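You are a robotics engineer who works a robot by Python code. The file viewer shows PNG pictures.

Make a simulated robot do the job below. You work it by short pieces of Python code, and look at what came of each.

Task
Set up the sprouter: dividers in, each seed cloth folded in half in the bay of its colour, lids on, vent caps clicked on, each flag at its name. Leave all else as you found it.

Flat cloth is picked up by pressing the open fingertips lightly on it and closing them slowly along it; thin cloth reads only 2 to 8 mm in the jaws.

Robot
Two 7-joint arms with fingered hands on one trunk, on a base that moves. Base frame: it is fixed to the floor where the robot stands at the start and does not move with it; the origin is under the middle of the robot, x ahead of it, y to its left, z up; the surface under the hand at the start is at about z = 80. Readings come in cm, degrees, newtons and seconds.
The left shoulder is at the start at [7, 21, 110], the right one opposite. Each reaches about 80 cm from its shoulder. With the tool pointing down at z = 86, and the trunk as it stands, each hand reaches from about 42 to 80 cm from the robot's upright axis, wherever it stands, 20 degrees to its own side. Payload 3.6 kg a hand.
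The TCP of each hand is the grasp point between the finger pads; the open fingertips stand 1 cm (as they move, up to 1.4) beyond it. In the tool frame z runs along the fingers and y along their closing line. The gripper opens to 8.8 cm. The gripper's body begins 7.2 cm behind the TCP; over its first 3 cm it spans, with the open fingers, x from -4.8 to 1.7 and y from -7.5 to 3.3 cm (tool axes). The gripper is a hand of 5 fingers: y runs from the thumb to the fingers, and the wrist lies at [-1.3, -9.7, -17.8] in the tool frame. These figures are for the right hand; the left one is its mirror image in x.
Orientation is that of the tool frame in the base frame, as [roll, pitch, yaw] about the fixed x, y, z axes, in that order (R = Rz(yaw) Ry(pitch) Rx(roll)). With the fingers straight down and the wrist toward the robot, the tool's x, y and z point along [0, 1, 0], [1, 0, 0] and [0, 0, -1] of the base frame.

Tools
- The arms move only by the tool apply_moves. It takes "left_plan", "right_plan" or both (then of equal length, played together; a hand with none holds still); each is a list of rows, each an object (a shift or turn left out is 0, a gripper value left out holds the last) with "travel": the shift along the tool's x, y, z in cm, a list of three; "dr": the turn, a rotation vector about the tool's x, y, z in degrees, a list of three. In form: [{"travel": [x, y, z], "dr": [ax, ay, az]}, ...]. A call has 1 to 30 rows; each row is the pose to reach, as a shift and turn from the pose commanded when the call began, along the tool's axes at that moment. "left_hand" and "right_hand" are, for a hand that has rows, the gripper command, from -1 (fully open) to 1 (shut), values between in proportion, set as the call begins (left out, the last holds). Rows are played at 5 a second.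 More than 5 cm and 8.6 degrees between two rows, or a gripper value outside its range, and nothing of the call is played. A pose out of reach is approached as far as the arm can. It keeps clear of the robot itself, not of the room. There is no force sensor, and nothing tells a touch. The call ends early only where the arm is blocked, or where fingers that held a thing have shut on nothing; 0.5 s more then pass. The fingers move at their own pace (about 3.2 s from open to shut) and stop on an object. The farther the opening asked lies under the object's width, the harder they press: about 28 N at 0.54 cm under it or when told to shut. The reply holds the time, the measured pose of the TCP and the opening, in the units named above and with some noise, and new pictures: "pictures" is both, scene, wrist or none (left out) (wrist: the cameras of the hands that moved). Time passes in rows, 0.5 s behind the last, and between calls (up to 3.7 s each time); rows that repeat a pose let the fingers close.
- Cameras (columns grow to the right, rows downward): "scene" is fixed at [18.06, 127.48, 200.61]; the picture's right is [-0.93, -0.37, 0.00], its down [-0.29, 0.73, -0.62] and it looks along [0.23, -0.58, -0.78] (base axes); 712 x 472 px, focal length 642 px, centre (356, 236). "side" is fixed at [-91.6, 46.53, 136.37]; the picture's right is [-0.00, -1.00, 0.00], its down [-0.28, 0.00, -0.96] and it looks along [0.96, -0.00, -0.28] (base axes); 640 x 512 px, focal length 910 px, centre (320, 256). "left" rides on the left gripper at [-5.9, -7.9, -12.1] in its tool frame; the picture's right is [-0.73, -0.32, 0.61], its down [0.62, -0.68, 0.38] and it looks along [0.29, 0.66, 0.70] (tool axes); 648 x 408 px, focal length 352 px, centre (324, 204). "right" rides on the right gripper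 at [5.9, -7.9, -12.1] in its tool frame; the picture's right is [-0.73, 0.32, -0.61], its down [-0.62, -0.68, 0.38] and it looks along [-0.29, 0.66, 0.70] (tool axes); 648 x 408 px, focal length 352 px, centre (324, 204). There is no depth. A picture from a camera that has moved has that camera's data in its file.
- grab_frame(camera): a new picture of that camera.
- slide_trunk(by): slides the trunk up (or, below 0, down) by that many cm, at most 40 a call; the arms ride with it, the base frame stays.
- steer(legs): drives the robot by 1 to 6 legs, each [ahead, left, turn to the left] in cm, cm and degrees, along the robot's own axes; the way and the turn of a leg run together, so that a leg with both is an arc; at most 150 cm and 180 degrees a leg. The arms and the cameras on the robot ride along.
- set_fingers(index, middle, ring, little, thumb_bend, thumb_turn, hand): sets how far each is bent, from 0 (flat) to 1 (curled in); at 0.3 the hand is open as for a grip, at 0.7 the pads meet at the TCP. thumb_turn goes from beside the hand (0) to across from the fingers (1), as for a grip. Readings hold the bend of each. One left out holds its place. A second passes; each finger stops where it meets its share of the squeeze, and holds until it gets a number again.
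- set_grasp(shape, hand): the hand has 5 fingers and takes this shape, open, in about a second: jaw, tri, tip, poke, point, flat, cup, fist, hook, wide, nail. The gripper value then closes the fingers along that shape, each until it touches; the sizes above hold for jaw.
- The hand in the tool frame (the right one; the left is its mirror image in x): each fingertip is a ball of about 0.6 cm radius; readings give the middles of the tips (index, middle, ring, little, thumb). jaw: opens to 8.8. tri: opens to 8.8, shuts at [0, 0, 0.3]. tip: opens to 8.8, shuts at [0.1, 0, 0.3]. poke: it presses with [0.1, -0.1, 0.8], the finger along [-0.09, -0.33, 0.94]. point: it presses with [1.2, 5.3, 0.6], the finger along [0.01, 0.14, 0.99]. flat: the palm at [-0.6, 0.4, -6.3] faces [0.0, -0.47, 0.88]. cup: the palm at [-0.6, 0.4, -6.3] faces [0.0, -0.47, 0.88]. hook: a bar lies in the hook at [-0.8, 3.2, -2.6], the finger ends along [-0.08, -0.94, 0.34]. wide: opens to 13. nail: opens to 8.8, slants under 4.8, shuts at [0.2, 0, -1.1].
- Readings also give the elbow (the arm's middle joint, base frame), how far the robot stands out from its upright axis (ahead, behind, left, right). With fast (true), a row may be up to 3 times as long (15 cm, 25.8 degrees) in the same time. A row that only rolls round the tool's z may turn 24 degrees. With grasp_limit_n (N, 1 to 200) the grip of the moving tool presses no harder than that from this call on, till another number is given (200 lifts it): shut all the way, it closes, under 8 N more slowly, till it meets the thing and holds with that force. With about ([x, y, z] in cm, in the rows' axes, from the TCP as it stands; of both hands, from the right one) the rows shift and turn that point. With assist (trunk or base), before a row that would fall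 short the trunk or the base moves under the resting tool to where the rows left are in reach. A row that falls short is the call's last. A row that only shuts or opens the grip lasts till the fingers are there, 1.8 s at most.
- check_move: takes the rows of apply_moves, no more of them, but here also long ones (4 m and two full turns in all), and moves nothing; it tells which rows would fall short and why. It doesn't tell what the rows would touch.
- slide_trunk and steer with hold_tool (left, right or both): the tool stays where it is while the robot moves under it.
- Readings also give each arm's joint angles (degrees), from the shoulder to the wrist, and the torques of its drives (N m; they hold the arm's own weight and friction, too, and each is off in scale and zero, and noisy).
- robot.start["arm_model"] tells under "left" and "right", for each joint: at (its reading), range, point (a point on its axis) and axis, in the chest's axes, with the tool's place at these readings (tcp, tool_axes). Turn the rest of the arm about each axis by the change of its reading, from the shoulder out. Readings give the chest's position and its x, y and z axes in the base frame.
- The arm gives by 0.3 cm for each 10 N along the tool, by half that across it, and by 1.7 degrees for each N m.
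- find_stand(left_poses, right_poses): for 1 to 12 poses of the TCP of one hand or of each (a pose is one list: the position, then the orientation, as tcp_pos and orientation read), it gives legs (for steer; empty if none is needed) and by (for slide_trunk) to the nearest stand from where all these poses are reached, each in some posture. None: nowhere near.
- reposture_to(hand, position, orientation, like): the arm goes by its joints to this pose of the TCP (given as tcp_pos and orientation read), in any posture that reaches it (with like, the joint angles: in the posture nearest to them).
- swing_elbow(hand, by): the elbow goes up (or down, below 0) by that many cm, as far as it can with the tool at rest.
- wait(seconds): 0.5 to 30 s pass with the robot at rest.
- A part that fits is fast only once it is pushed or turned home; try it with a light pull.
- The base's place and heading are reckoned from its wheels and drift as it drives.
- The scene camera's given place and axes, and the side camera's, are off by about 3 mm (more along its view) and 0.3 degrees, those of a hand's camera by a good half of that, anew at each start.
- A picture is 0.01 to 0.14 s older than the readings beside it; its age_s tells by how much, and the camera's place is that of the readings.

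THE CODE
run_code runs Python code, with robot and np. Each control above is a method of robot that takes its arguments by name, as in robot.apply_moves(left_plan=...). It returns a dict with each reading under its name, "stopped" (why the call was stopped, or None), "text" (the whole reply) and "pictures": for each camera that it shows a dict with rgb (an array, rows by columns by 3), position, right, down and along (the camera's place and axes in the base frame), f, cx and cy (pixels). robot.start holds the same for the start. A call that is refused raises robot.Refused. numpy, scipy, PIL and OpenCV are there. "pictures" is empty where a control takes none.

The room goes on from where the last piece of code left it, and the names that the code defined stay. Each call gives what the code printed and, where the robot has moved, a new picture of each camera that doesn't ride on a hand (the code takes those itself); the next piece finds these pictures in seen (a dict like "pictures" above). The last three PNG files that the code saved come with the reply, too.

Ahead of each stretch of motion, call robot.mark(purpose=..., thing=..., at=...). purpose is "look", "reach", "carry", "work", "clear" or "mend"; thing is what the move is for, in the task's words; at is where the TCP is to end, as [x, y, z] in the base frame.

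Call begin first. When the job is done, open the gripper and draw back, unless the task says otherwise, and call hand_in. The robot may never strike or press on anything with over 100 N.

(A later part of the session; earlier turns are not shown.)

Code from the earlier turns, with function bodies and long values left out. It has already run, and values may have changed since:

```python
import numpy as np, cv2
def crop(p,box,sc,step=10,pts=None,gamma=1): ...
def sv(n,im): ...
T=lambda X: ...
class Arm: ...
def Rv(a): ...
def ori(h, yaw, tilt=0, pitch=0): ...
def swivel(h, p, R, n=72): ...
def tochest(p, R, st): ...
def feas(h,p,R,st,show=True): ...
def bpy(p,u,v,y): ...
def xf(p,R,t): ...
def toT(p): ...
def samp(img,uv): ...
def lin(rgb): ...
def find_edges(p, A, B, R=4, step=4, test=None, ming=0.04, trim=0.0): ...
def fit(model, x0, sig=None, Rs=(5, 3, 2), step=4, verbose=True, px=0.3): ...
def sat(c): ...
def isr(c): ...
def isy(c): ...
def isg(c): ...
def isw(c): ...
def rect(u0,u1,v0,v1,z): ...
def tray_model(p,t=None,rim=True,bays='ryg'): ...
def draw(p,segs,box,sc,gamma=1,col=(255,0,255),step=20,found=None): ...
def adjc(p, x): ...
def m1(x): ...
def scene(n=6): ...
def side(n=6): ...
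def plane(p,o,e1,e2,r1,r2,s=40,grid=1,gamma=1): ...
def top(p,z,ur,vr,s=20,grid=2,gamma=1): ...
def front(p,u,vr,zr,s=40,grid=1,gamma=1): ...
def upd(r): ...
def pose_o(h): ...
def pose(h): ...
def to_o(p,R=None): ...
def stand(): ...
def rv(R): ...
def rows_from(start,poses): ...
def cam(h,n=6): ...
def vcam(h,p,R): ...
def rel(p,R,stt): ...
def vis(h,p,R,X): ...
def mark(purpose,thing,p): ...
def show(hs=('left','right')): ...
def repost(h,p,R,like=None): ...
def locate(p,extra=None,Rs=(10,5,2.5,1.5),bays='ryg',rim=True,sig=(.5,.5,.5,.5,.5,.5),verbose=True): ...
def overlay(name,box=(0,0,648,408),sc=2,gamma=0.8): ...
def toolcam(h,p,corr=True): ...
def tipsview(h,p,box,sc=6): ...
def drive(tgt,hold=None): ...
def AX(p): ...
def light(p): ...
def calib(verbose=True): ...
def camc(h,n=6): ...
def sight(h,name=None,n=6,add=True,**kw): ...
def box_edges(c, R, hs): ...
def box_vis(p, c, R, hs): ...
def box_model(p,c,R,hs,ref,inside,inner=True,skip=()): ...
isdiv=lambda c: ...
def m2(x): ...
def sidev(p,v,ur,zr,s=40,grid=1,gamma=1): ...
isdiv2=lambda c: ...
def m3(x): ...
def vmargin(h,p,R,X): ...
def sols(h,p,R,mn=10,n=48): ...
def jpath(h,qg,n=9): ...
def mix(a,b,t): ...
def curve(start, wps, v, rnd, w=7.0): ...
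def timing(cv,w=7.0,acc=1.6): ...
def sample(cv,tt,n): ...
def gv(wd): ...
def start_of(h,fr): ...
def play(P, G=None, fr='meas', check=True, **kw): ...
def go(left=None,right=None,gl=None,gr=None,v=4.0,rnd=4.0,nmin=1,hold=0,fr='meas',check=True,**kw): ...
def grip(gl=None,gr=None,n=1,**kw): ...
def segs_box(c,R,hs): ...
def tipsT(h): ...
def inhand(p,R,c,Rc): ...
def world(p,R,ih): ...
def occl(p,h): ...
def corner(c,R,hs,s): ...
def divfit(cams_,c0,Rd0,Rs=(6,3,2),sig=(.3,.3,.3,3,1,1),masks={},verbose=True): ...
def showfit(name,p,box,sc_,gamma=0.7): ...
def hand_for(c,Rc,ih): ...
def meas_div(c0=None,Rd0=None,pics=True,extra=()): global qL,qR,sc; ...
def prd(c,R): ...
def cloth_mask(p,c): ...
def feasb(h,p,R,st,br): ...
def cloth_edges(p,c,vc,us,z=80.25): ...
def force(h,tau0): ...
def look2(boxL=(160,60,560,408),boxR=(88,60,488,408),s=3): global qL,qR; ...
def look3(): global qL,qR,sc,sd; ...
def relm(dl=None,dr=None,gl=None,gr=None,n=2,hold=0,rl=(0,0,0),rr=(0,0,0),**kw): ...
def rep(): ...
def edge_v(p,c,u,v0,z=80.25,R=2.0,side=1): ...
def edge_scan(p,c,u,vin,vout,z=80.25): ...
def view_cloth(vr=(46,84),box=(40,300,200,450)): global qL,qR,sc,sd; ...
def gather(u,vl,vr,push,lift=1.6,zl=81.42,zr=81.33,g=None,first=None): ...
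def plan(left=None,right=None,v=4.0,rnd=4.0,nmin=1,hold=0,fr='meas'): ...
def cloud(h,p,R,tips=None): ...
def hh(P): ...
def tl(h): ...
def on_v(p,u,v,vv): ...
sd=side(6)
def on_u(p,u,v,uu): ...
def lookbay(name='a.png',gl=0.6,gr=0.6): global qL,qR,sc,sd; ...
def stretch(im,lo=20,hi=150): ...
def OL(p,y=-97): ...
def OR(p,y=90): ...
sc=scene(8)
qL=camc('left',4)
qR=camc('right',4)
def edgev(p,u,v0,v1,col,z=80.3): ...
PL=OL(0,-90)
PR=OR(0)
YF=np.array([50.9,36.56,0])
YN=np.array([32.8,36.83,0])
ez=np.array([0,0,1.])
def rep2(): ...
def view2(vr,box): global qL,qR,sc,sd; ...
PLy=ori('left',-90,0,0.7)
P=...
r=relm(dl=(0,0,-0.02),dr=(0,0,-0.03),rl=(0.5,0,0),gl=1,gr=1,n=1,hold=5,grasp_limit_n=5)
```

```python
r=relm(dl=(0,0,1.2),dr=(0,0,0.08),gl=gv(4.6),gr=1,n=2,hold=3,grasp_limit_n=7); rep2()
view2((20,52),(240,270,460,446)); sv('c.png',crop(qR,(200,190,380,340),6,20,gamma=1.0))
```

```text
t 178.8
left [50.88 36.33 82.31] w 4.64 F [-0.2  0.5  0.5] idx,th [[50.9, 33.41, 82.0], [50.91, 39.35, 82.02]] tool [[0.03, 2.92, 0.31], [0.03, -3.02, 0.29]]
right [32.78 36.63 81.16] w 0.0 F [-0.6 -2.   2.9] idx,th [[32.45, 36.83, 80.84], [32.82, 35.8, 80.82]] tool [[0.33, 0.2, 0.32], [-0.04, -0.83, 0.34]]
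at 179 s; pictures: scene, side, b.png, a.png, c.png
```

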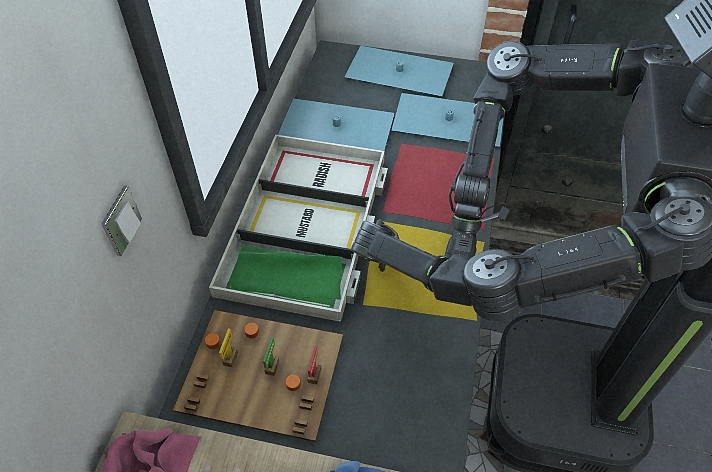

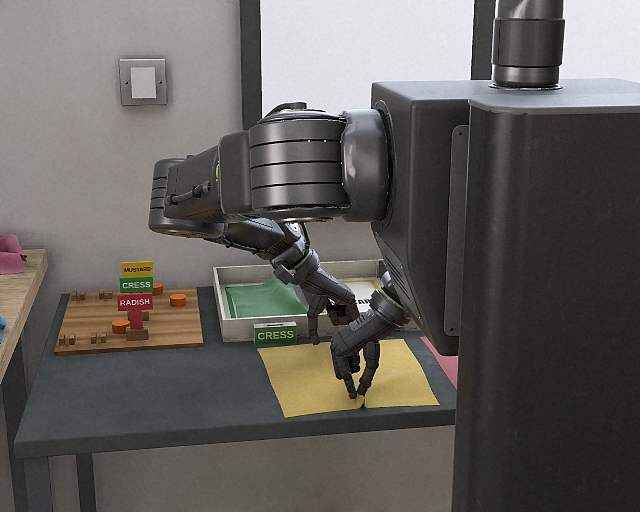

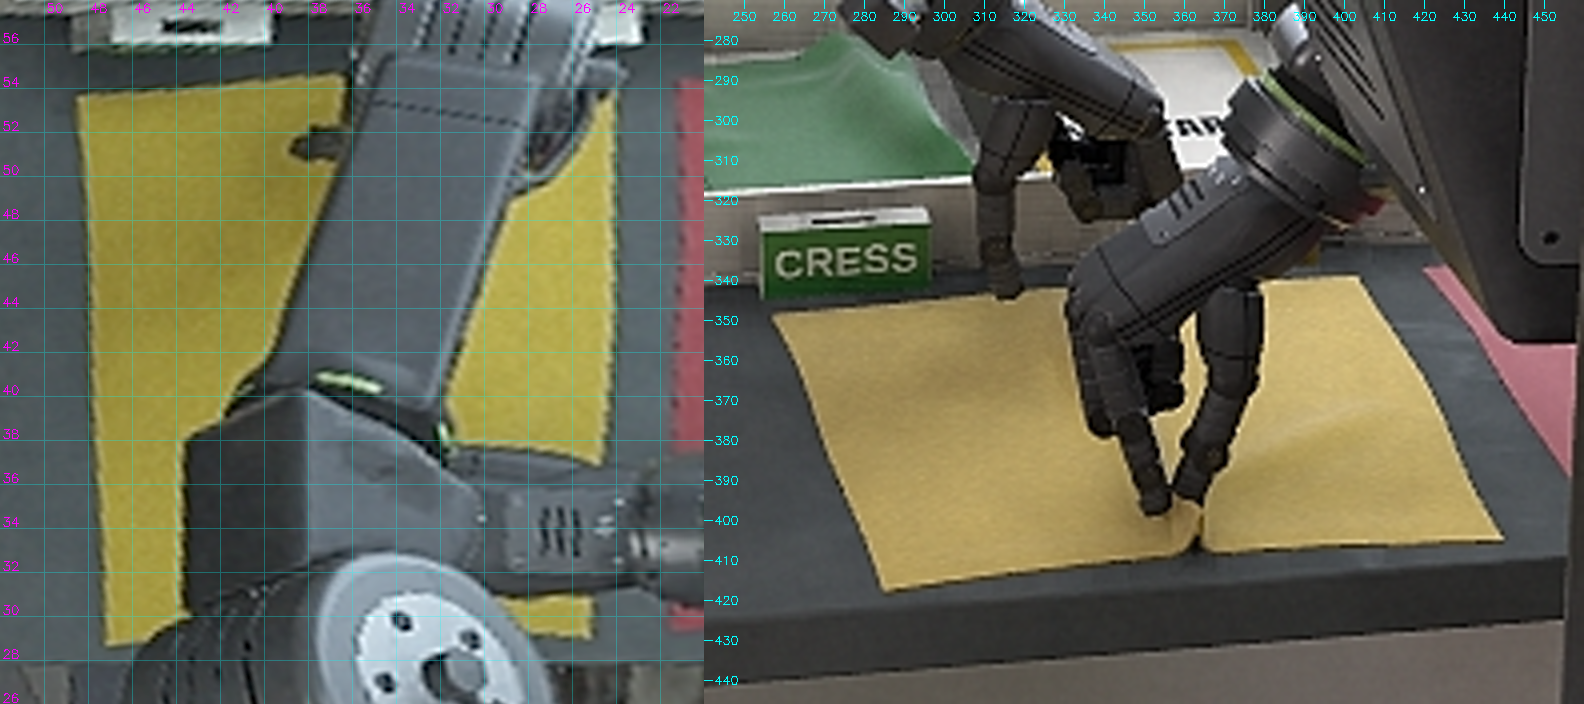

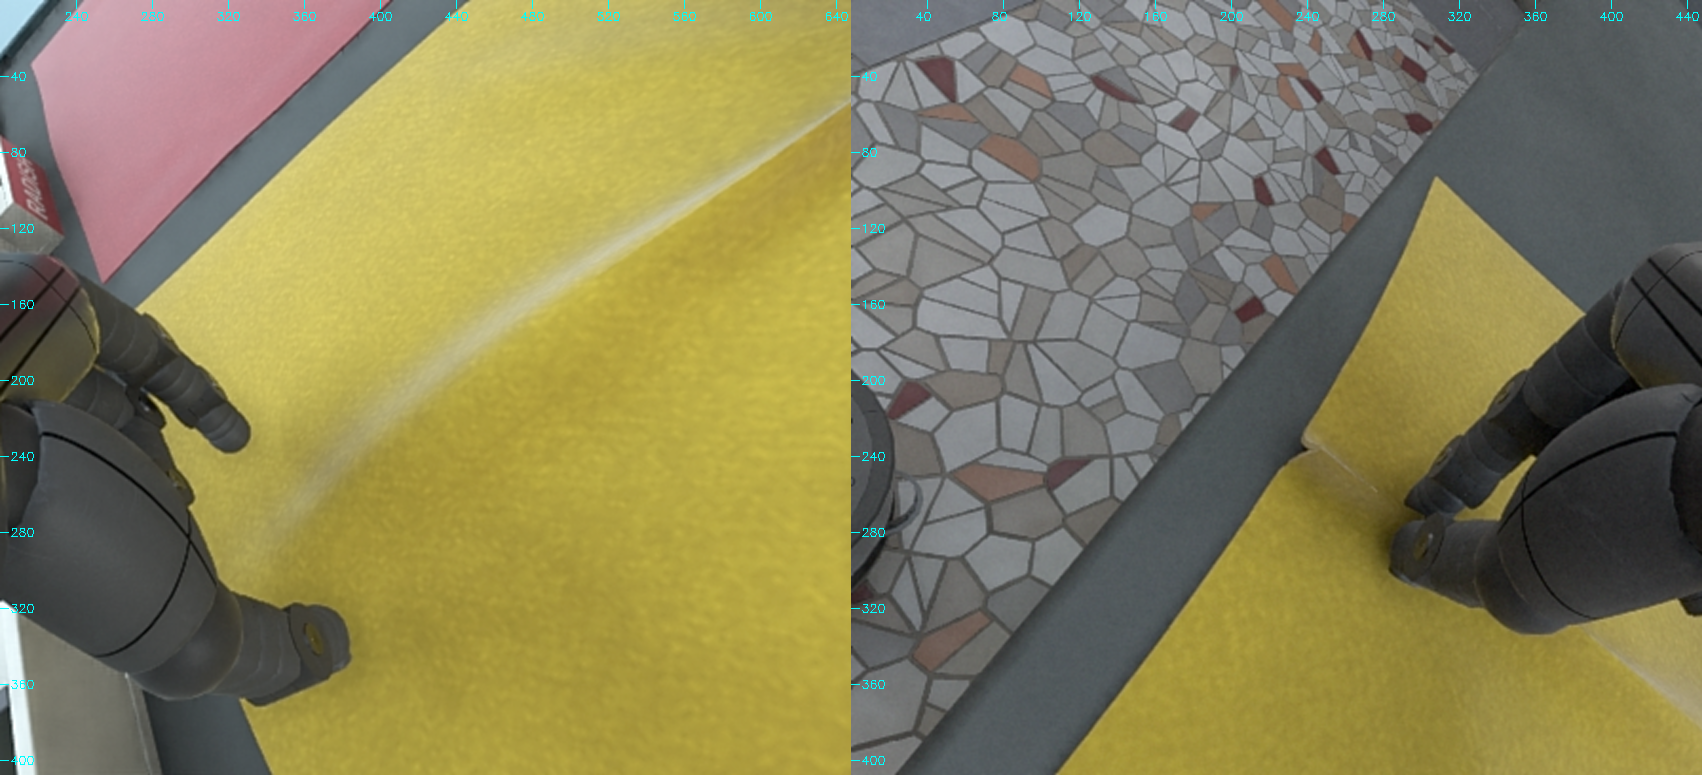

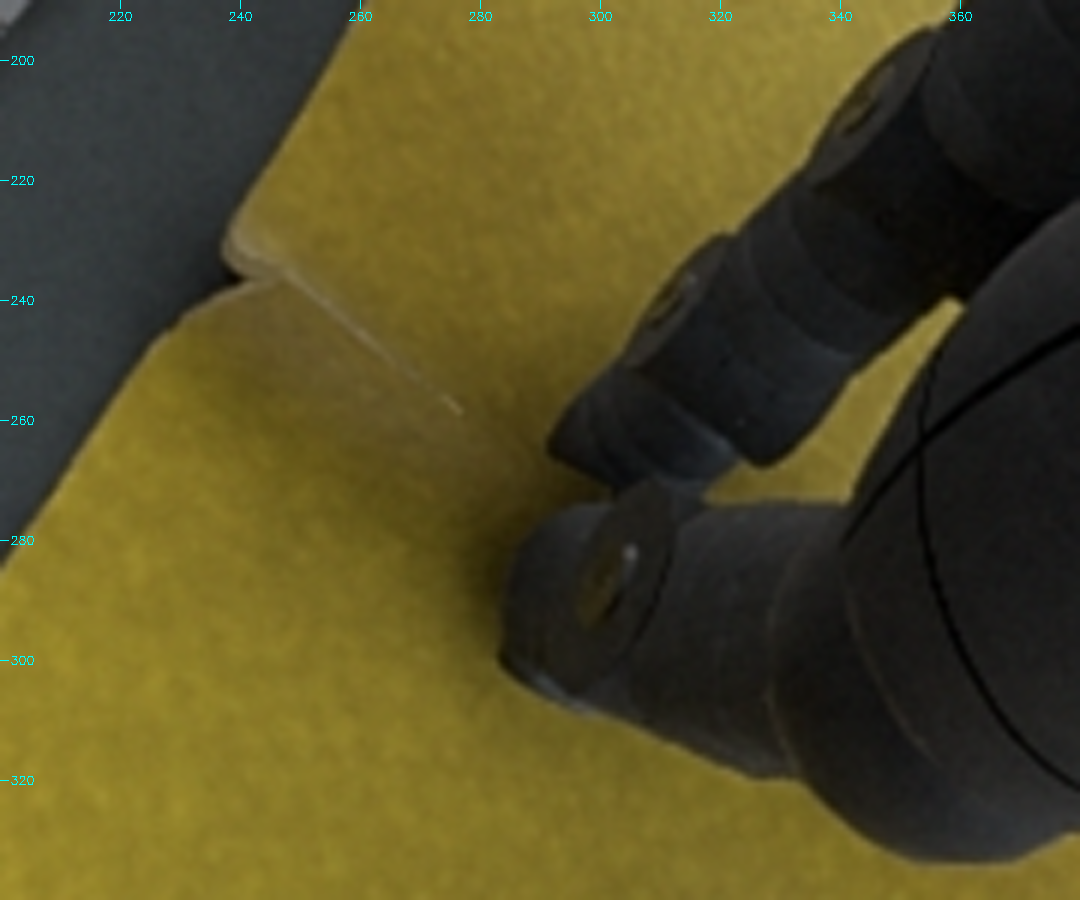

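```python
mark('carry','yellow seed cloth',(32.8,36.4,84.3))
r=relm(dr=(0,-0.2,3.2),n=6); rep2()
view2((20,52),(240,270,460,446)); sv('c.png',crop(qR,(200,190,380,340),6,20,gamma=1.0))
```

```text
t 180.5
left [50.89 36.35 82.3 ] w 4.64 F [-0.3  0.2  0.4] idx,th [[50.91, 33.43, 81.99], [50.92, 39.37, 82.01]] tool [[0.03, 2.92, 0.31], [0.03, -3.02, 0.29]]
right [32.8  36.52 84.34] w 0.0 F [-0.5 -0.2  0.2] idx,th [[32.46, 36.72, 84.02], [32.84, 35.69, 84.0]] tool [[0.33, 0.2, 0.32], [-0.04, -0.83, 0.34]]
at 181 s; pictures: scene, side, b.png, a.png, c.png
```

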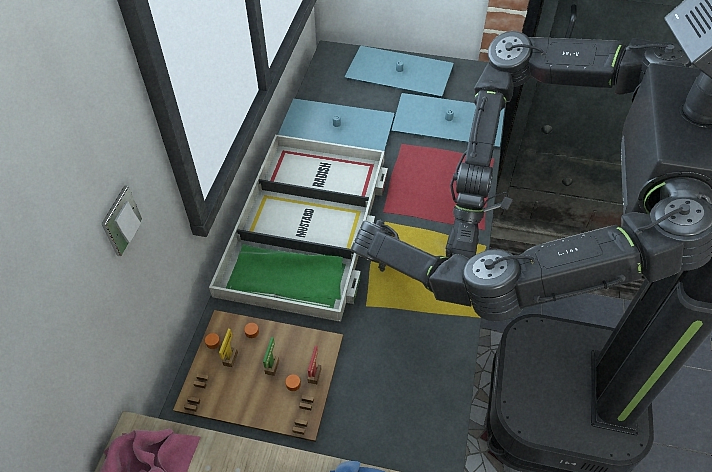

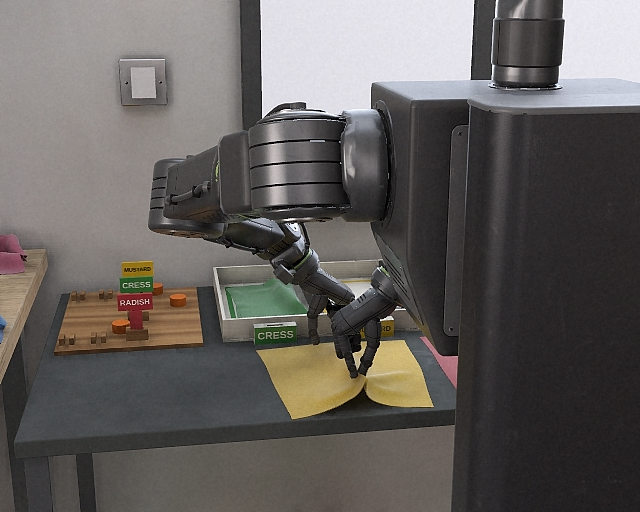

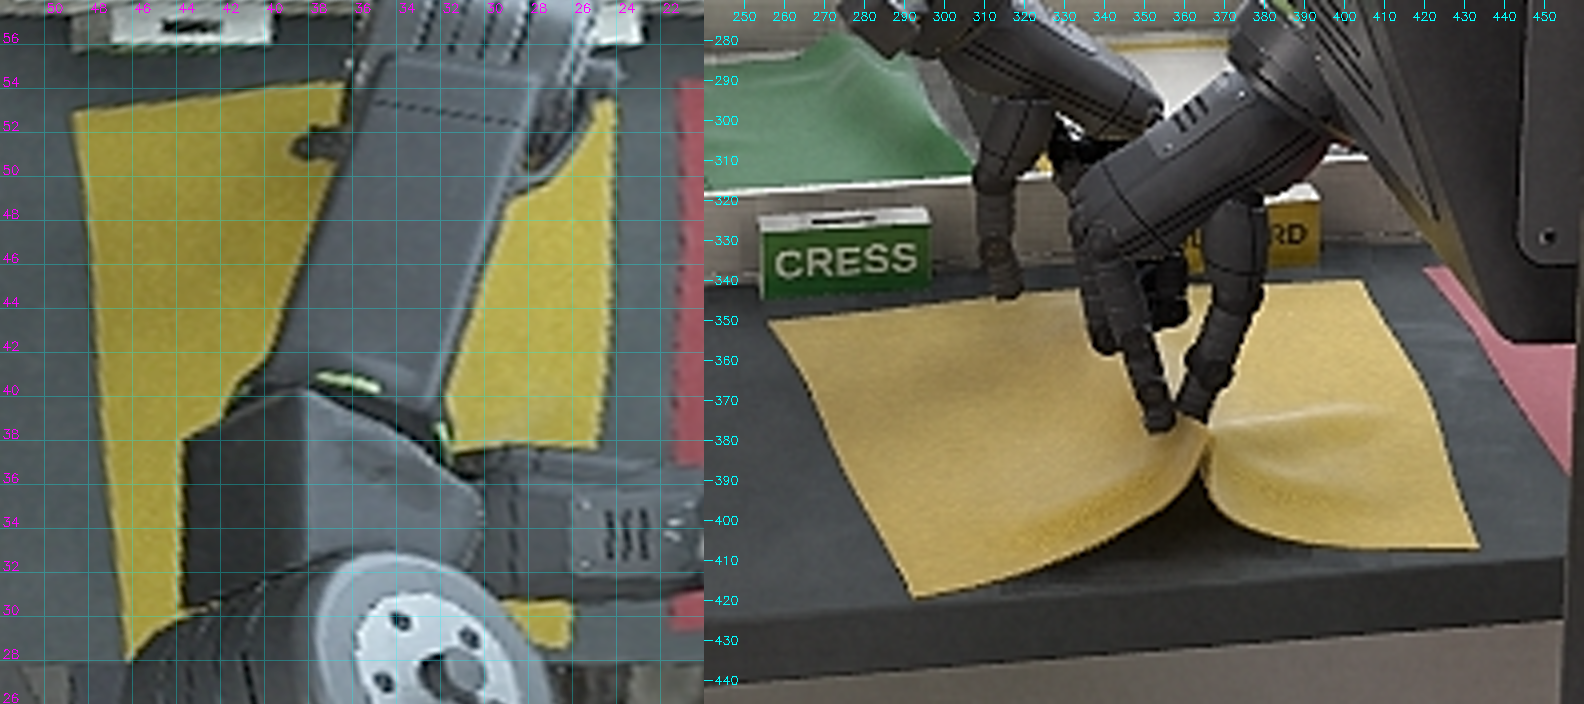

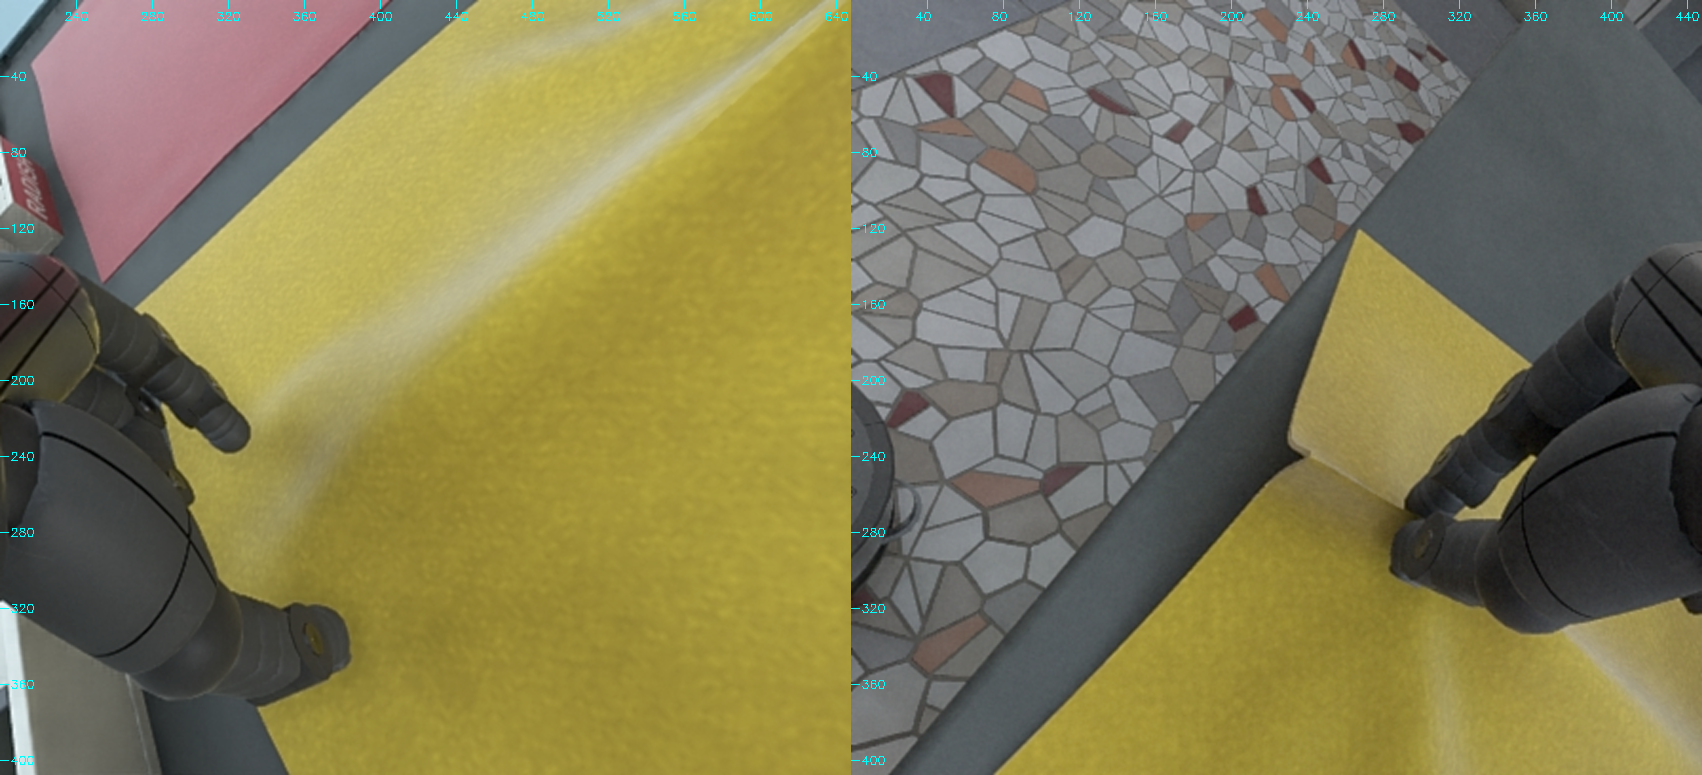

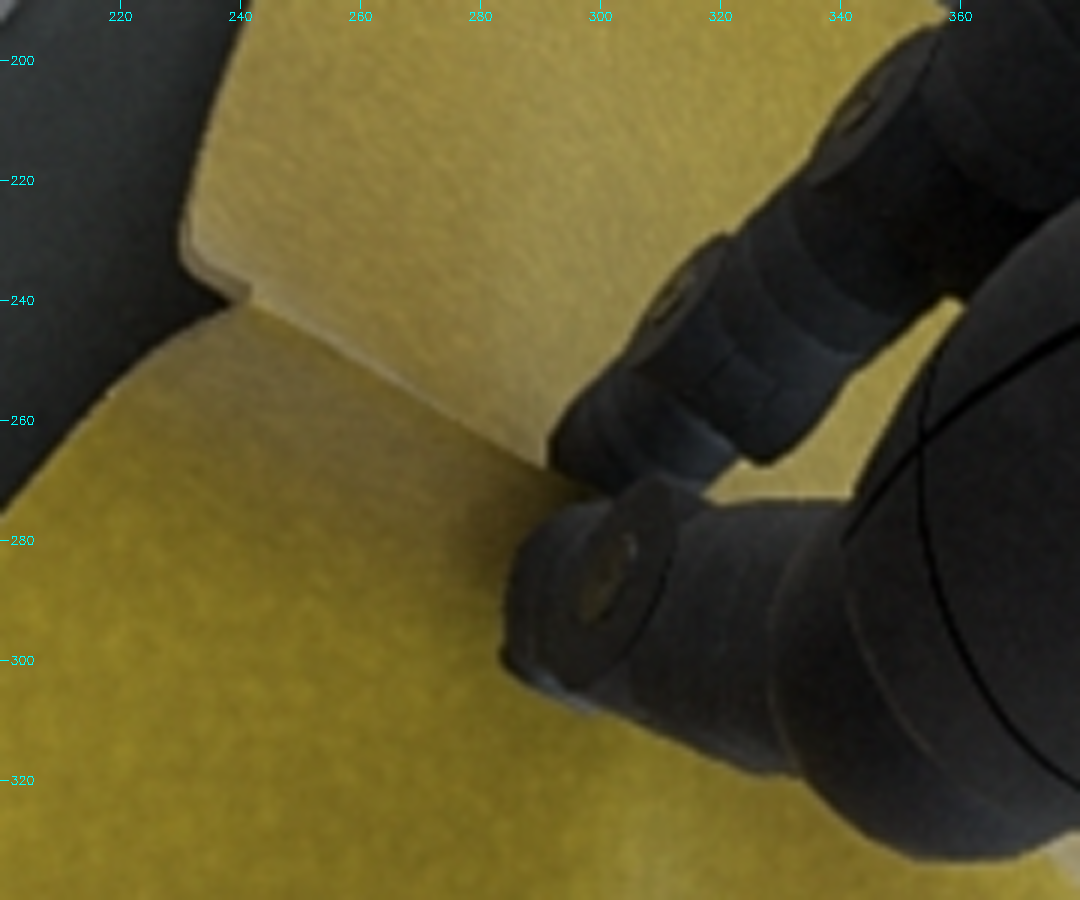

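```python
mark('reach','yellow seed cloth',(50.4,36.35,81.1))
go(left=[(np.array([50.4,36.35,81.12]),PL)],v=0.5); rep2()
qL=camc('left',2); a0=crop(qL,(240,140,480,380),3.5,20)
mark('work','yellow seed cloth',(50.4,36.35,81.1))
grip(gl=1,n=7,grasp_limit_n=7); rep2()
view2((20,52),(240,270,460,446)); sv('c.png',np.hstack([a0,crop(qL,(240,140,480,380),3.5,20)]))
```

```text
t 181.5
left [50.43 36.35 81.17] w 4.64 F [0.4 0.5 2.2] idx,th [[50.46, 33.43, 80.86], [50.47, 39.37, 80.88]] tool [[0.03, 2.92, 0.31], [0.03, -3.02, 0.29]]
right [32.8  36.54 84.35] w 0.0 F [-0.5 -0.5  1.2] idx,th [[32.47, 36.74, 84.03], [32.84, 35.71, 84.01]] tool [[0.33, 0.2, 0.32], [-0.04, -0.83, 0.34]]
t 185.6
left [50.41 36.36 81.1 ] w 1.01 F [-0.1  0.1  0.8] idx,th [[50.29, 35.55, 80.94], [50.33, 36.76, 81.02]] tool [[-0.12, 0.81, 0.16], [-0.08, -0.4, 0.08]]
right [32.81 36.53 84.34] w 0.0 F [-0.6 -0.9  1.6] idx,th [[32.48, 36.73, 84.02], [32.85, 35.7, 84.0]] tool [[0.33, 0.2, 0.32], [-0.04, -0.83, 0.34]]
at 187 s; pictures: scene, side, b.png, a.png, c.png
```

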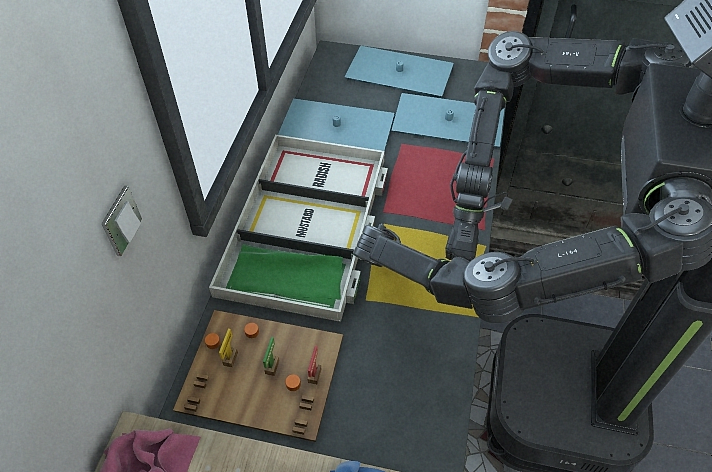

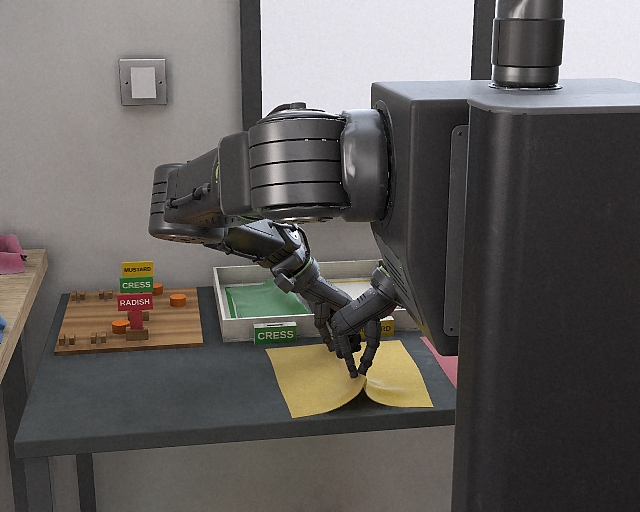

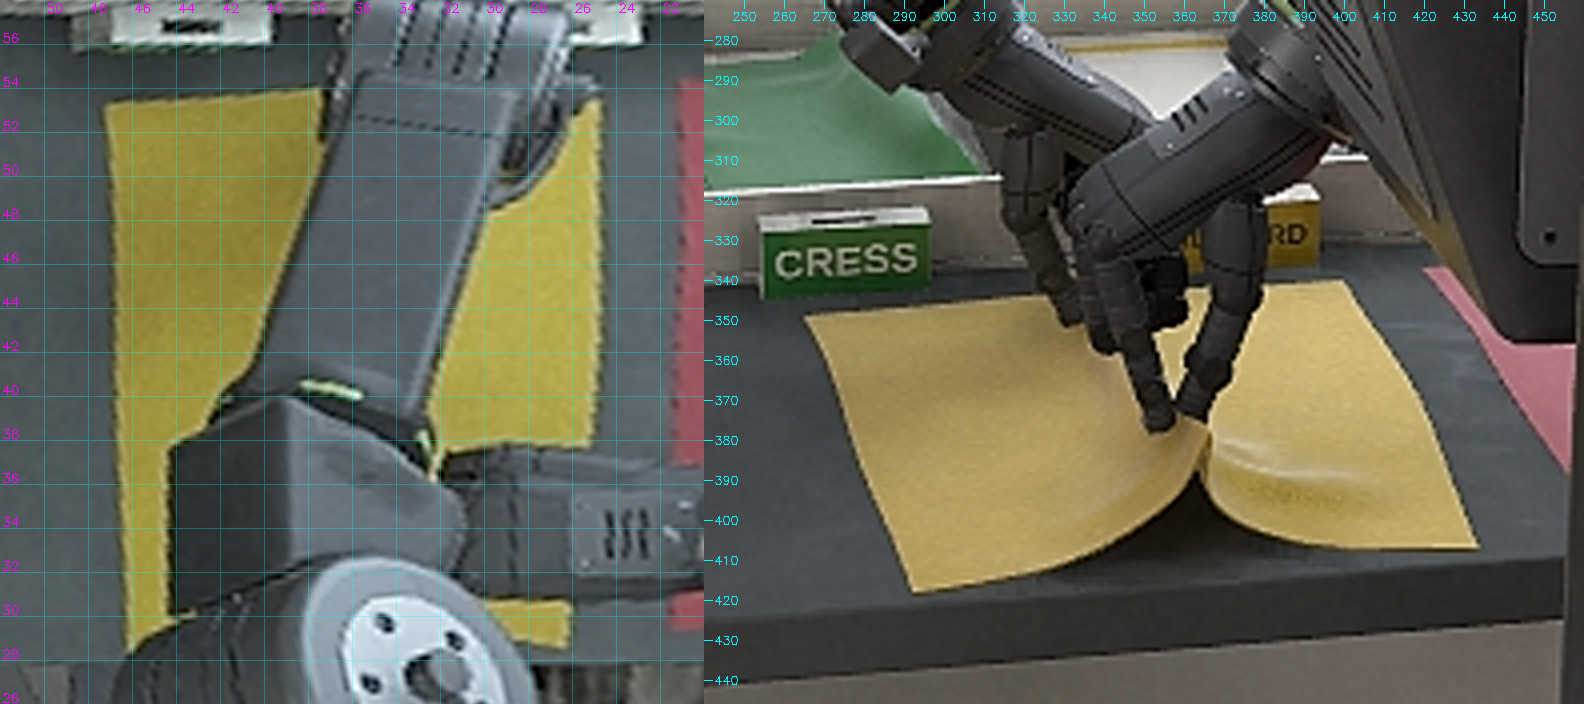

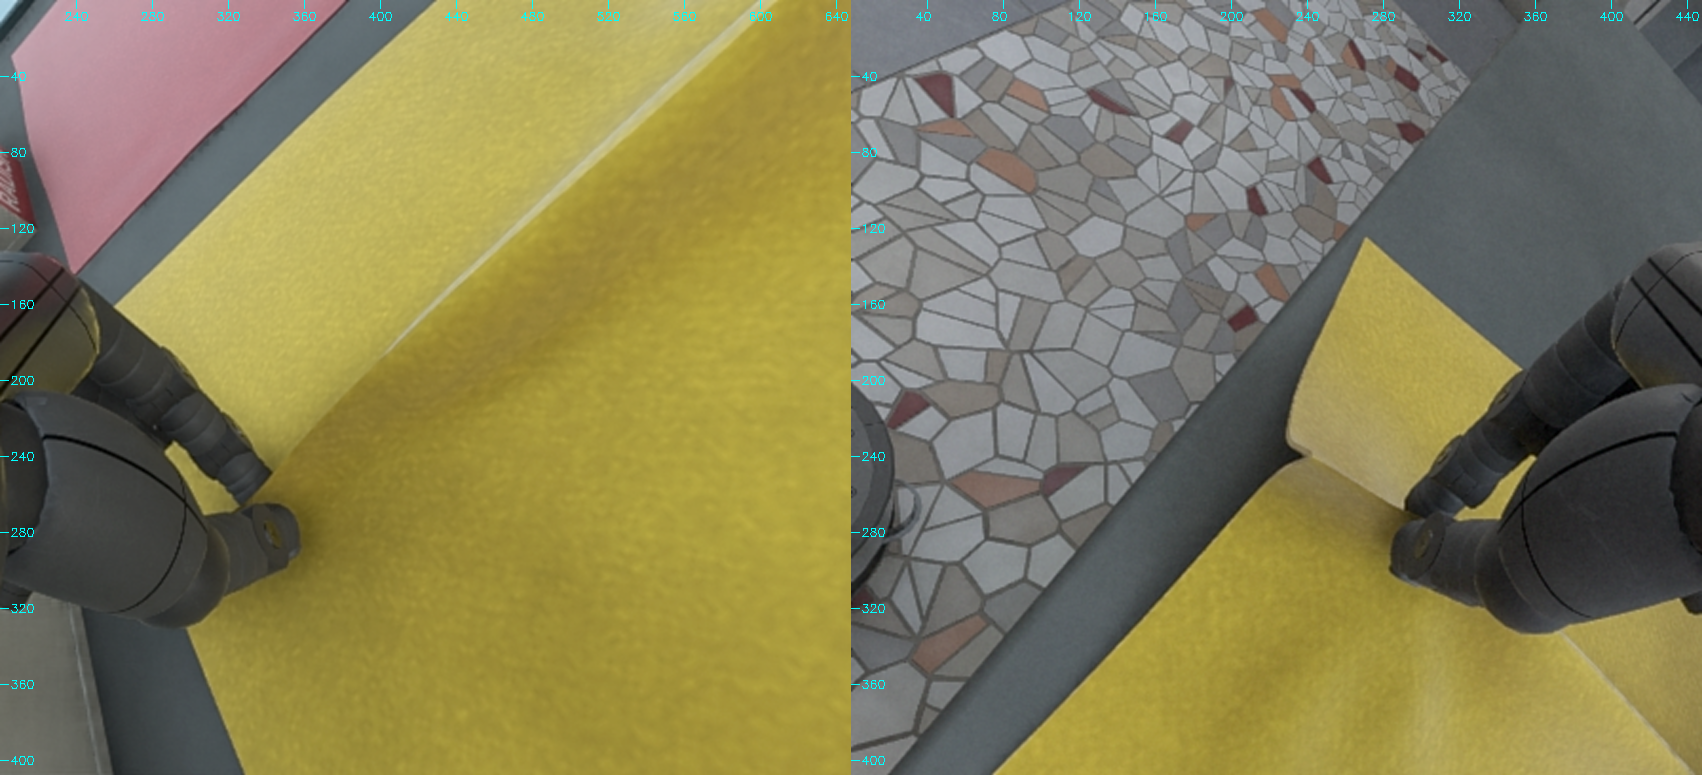

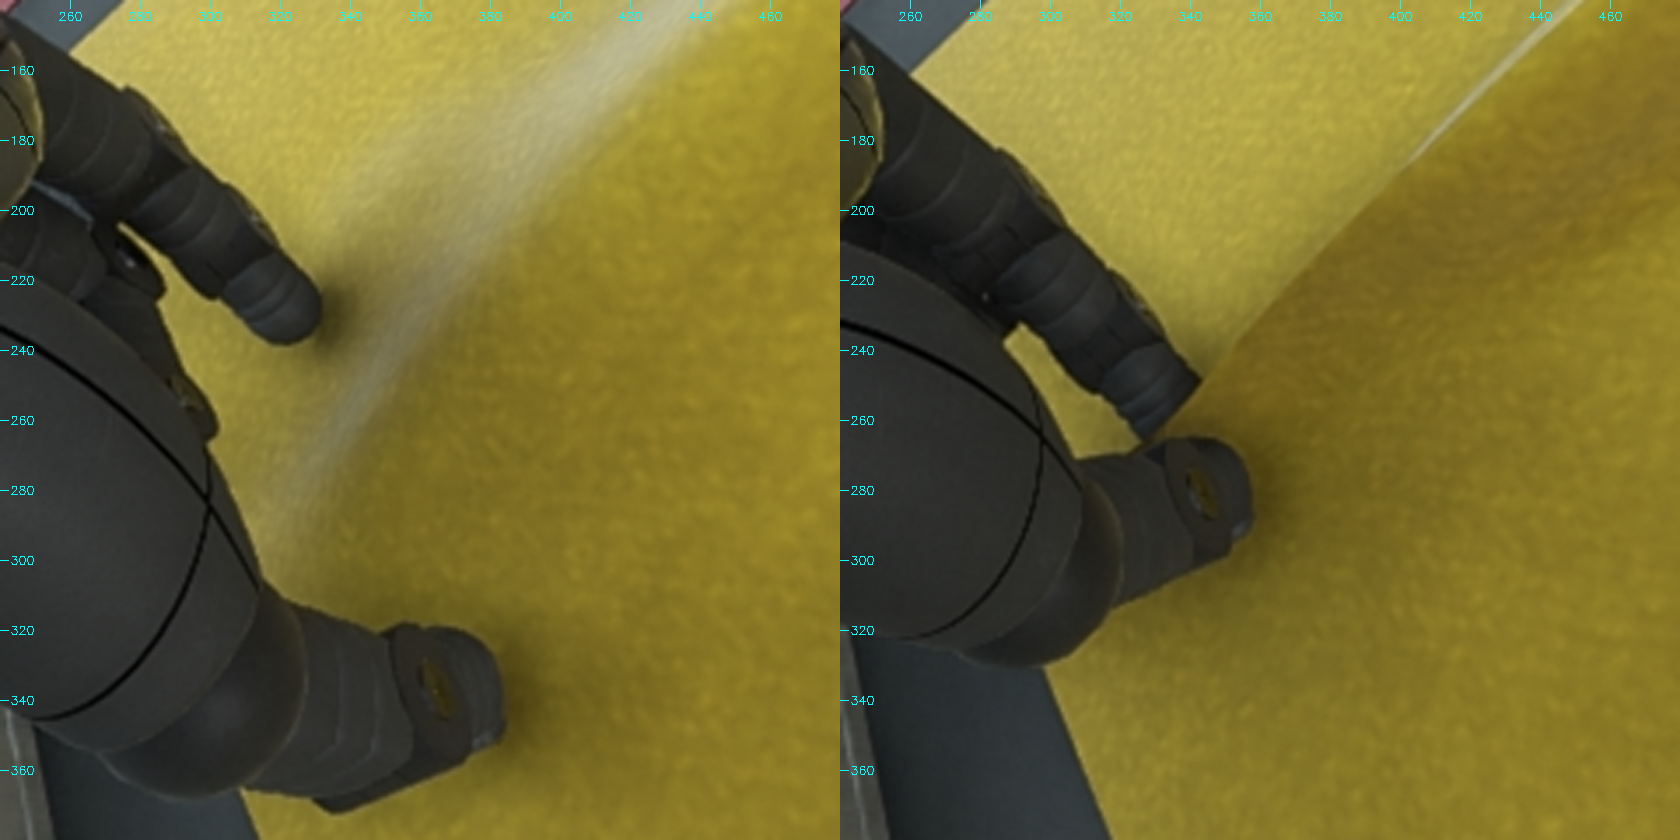

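```python
mark('carry','yellow seed cloth',(50.4,36.4,84.3))
r=relm(dl=(0,0,3.2),n=6); rep2()
view2((20,52),(240,270,460,446))
```

```text
t 188.5
left [50.44 36.4  84.25] w 1.01 F [ 0.2 -0.5 -1.1] idx,th [[50.32, 35.59, 84.09], [50.36, 36.8, 84.17]] tool [[-0.12, 0.81, 0.16], [-0.08, -0.4, 0.08]]
right [32.8  36.54 84.34] w 0.0 F [-0.4  0.2 -0.2] idx,th [[32.47, 36.74, 84.02], [32.84, 35.71, 84.0]] tool [[0.33, 0.2, 0.32], [-0.04, -0.83, 0.34]]
at 188 s; pictures: scene, side, b.png, a.png
```

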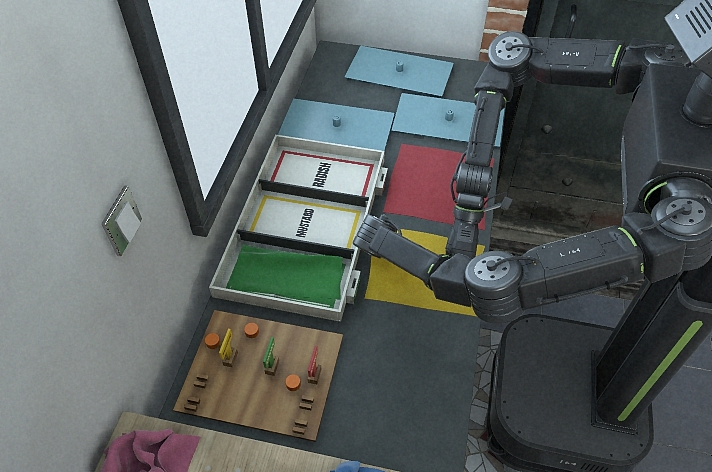

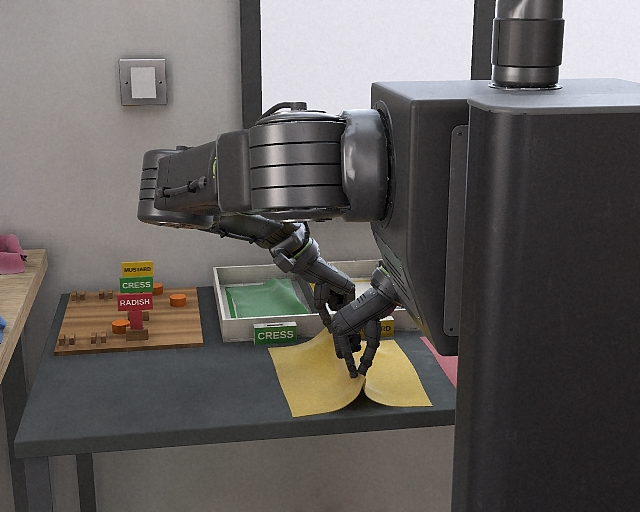

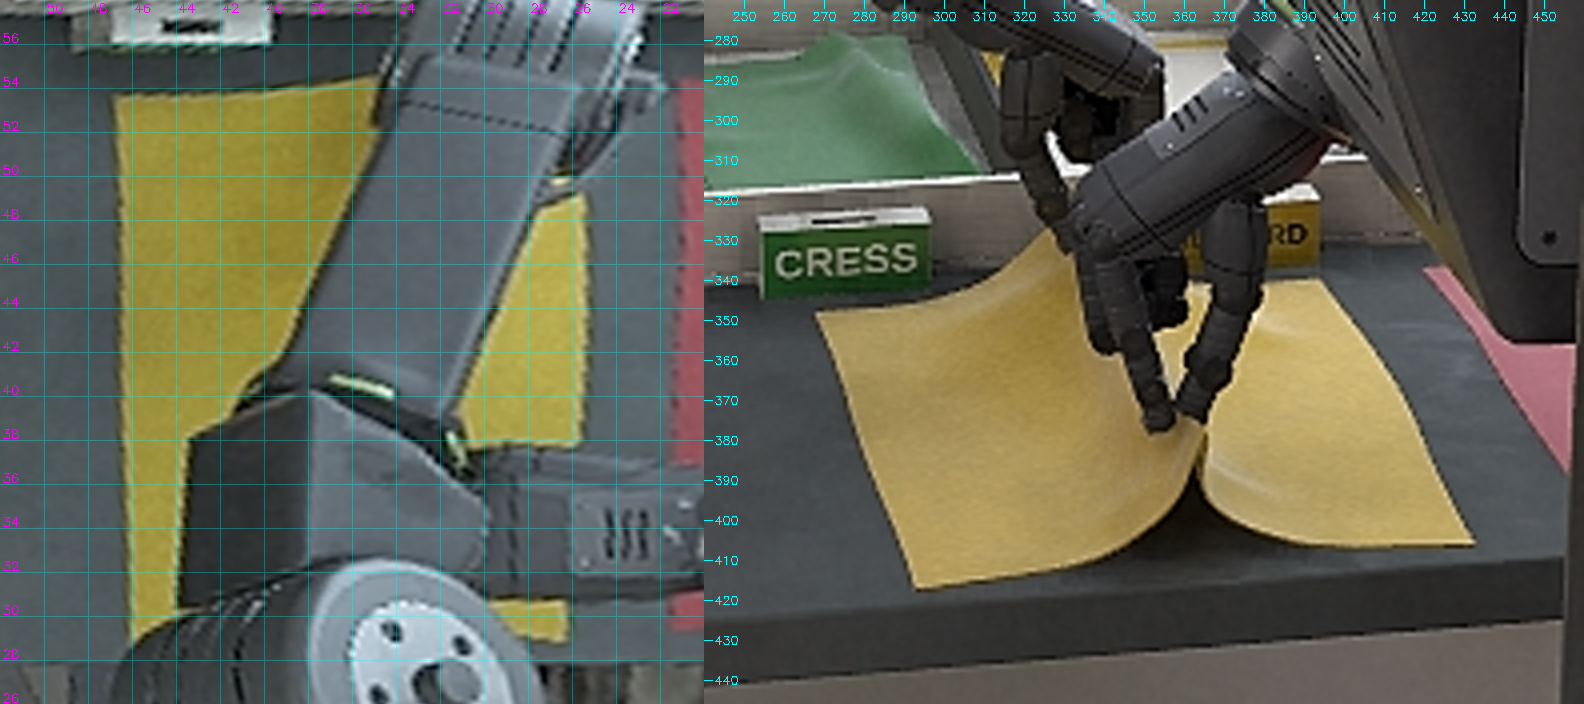

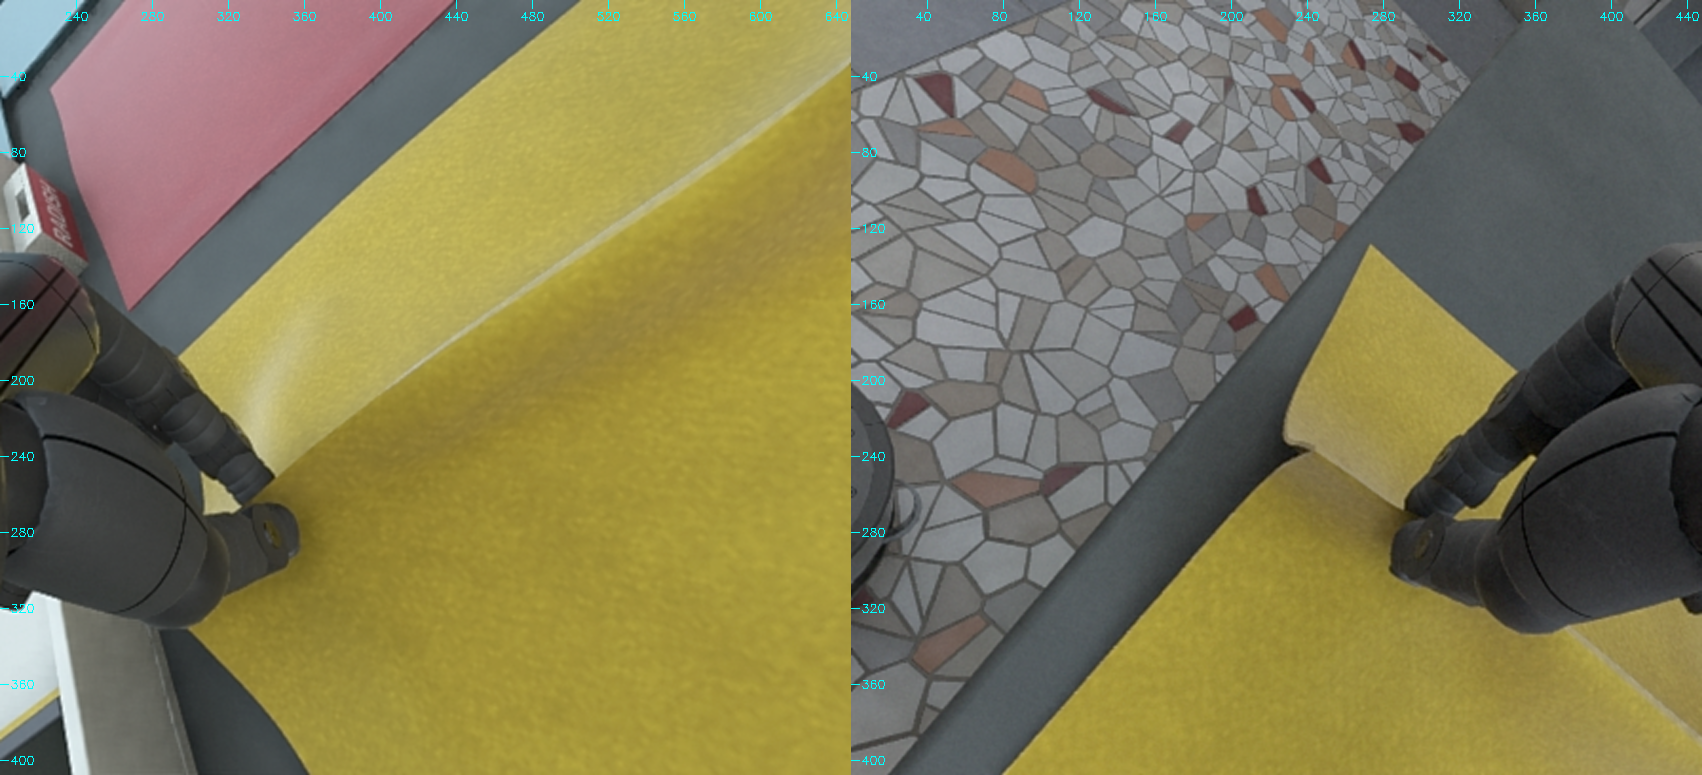

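```python
mark('carry','yellow seed cloth',(81,34,99.5))
go(left=[(np.array([50.45,36.4,94.]),PL),(np.array([51.8,36.4,99.5]),PL)],right=[(np.array([32.8,36.6,94.]),PR),(np.array([34.15,36.6,99.5]),PR)],v=2.0,rnd=2); rep2()
qL=camc('left',2); qR=camc('right',2); sc=scene(3); sd=side(4)
sv('a.png',np.hstack([crop(qL,(200,0,648,408),1.9,40,gamma=0.8),crop(qR,(0,0,448,408),1.9,40,gamma=0.8)]))
sv('b.png',np.hstack([crop(sd,(290,210,400,390),5,10,gamma=0.8),crop(sc,(330,170,510,350),5,20,gamma=0.8)]))
```

```text
t 190.8
left [51.77 36.42 99.54] w 1.01 F [-1.2  0.7 -0.8] idx,th [[51.65, 35.61, 99.39], [51.83, 36.8, 99.42]] tool [[-0.12, 0.81, 0.16], [0.06, -0.38, 0.12]]
right [34.1  36.54 99.51] w 0.0 F [-2.4  1.2 -1.2] idx,th [[33.77, 36.74, 99.19], [34.15, 35.71, 99.17]] tool [[0.33, 0.2, 0.32], [-0.04, -0.83, 0.34]]
at 191 s; pictures: scene, side, a.png, b.png
```

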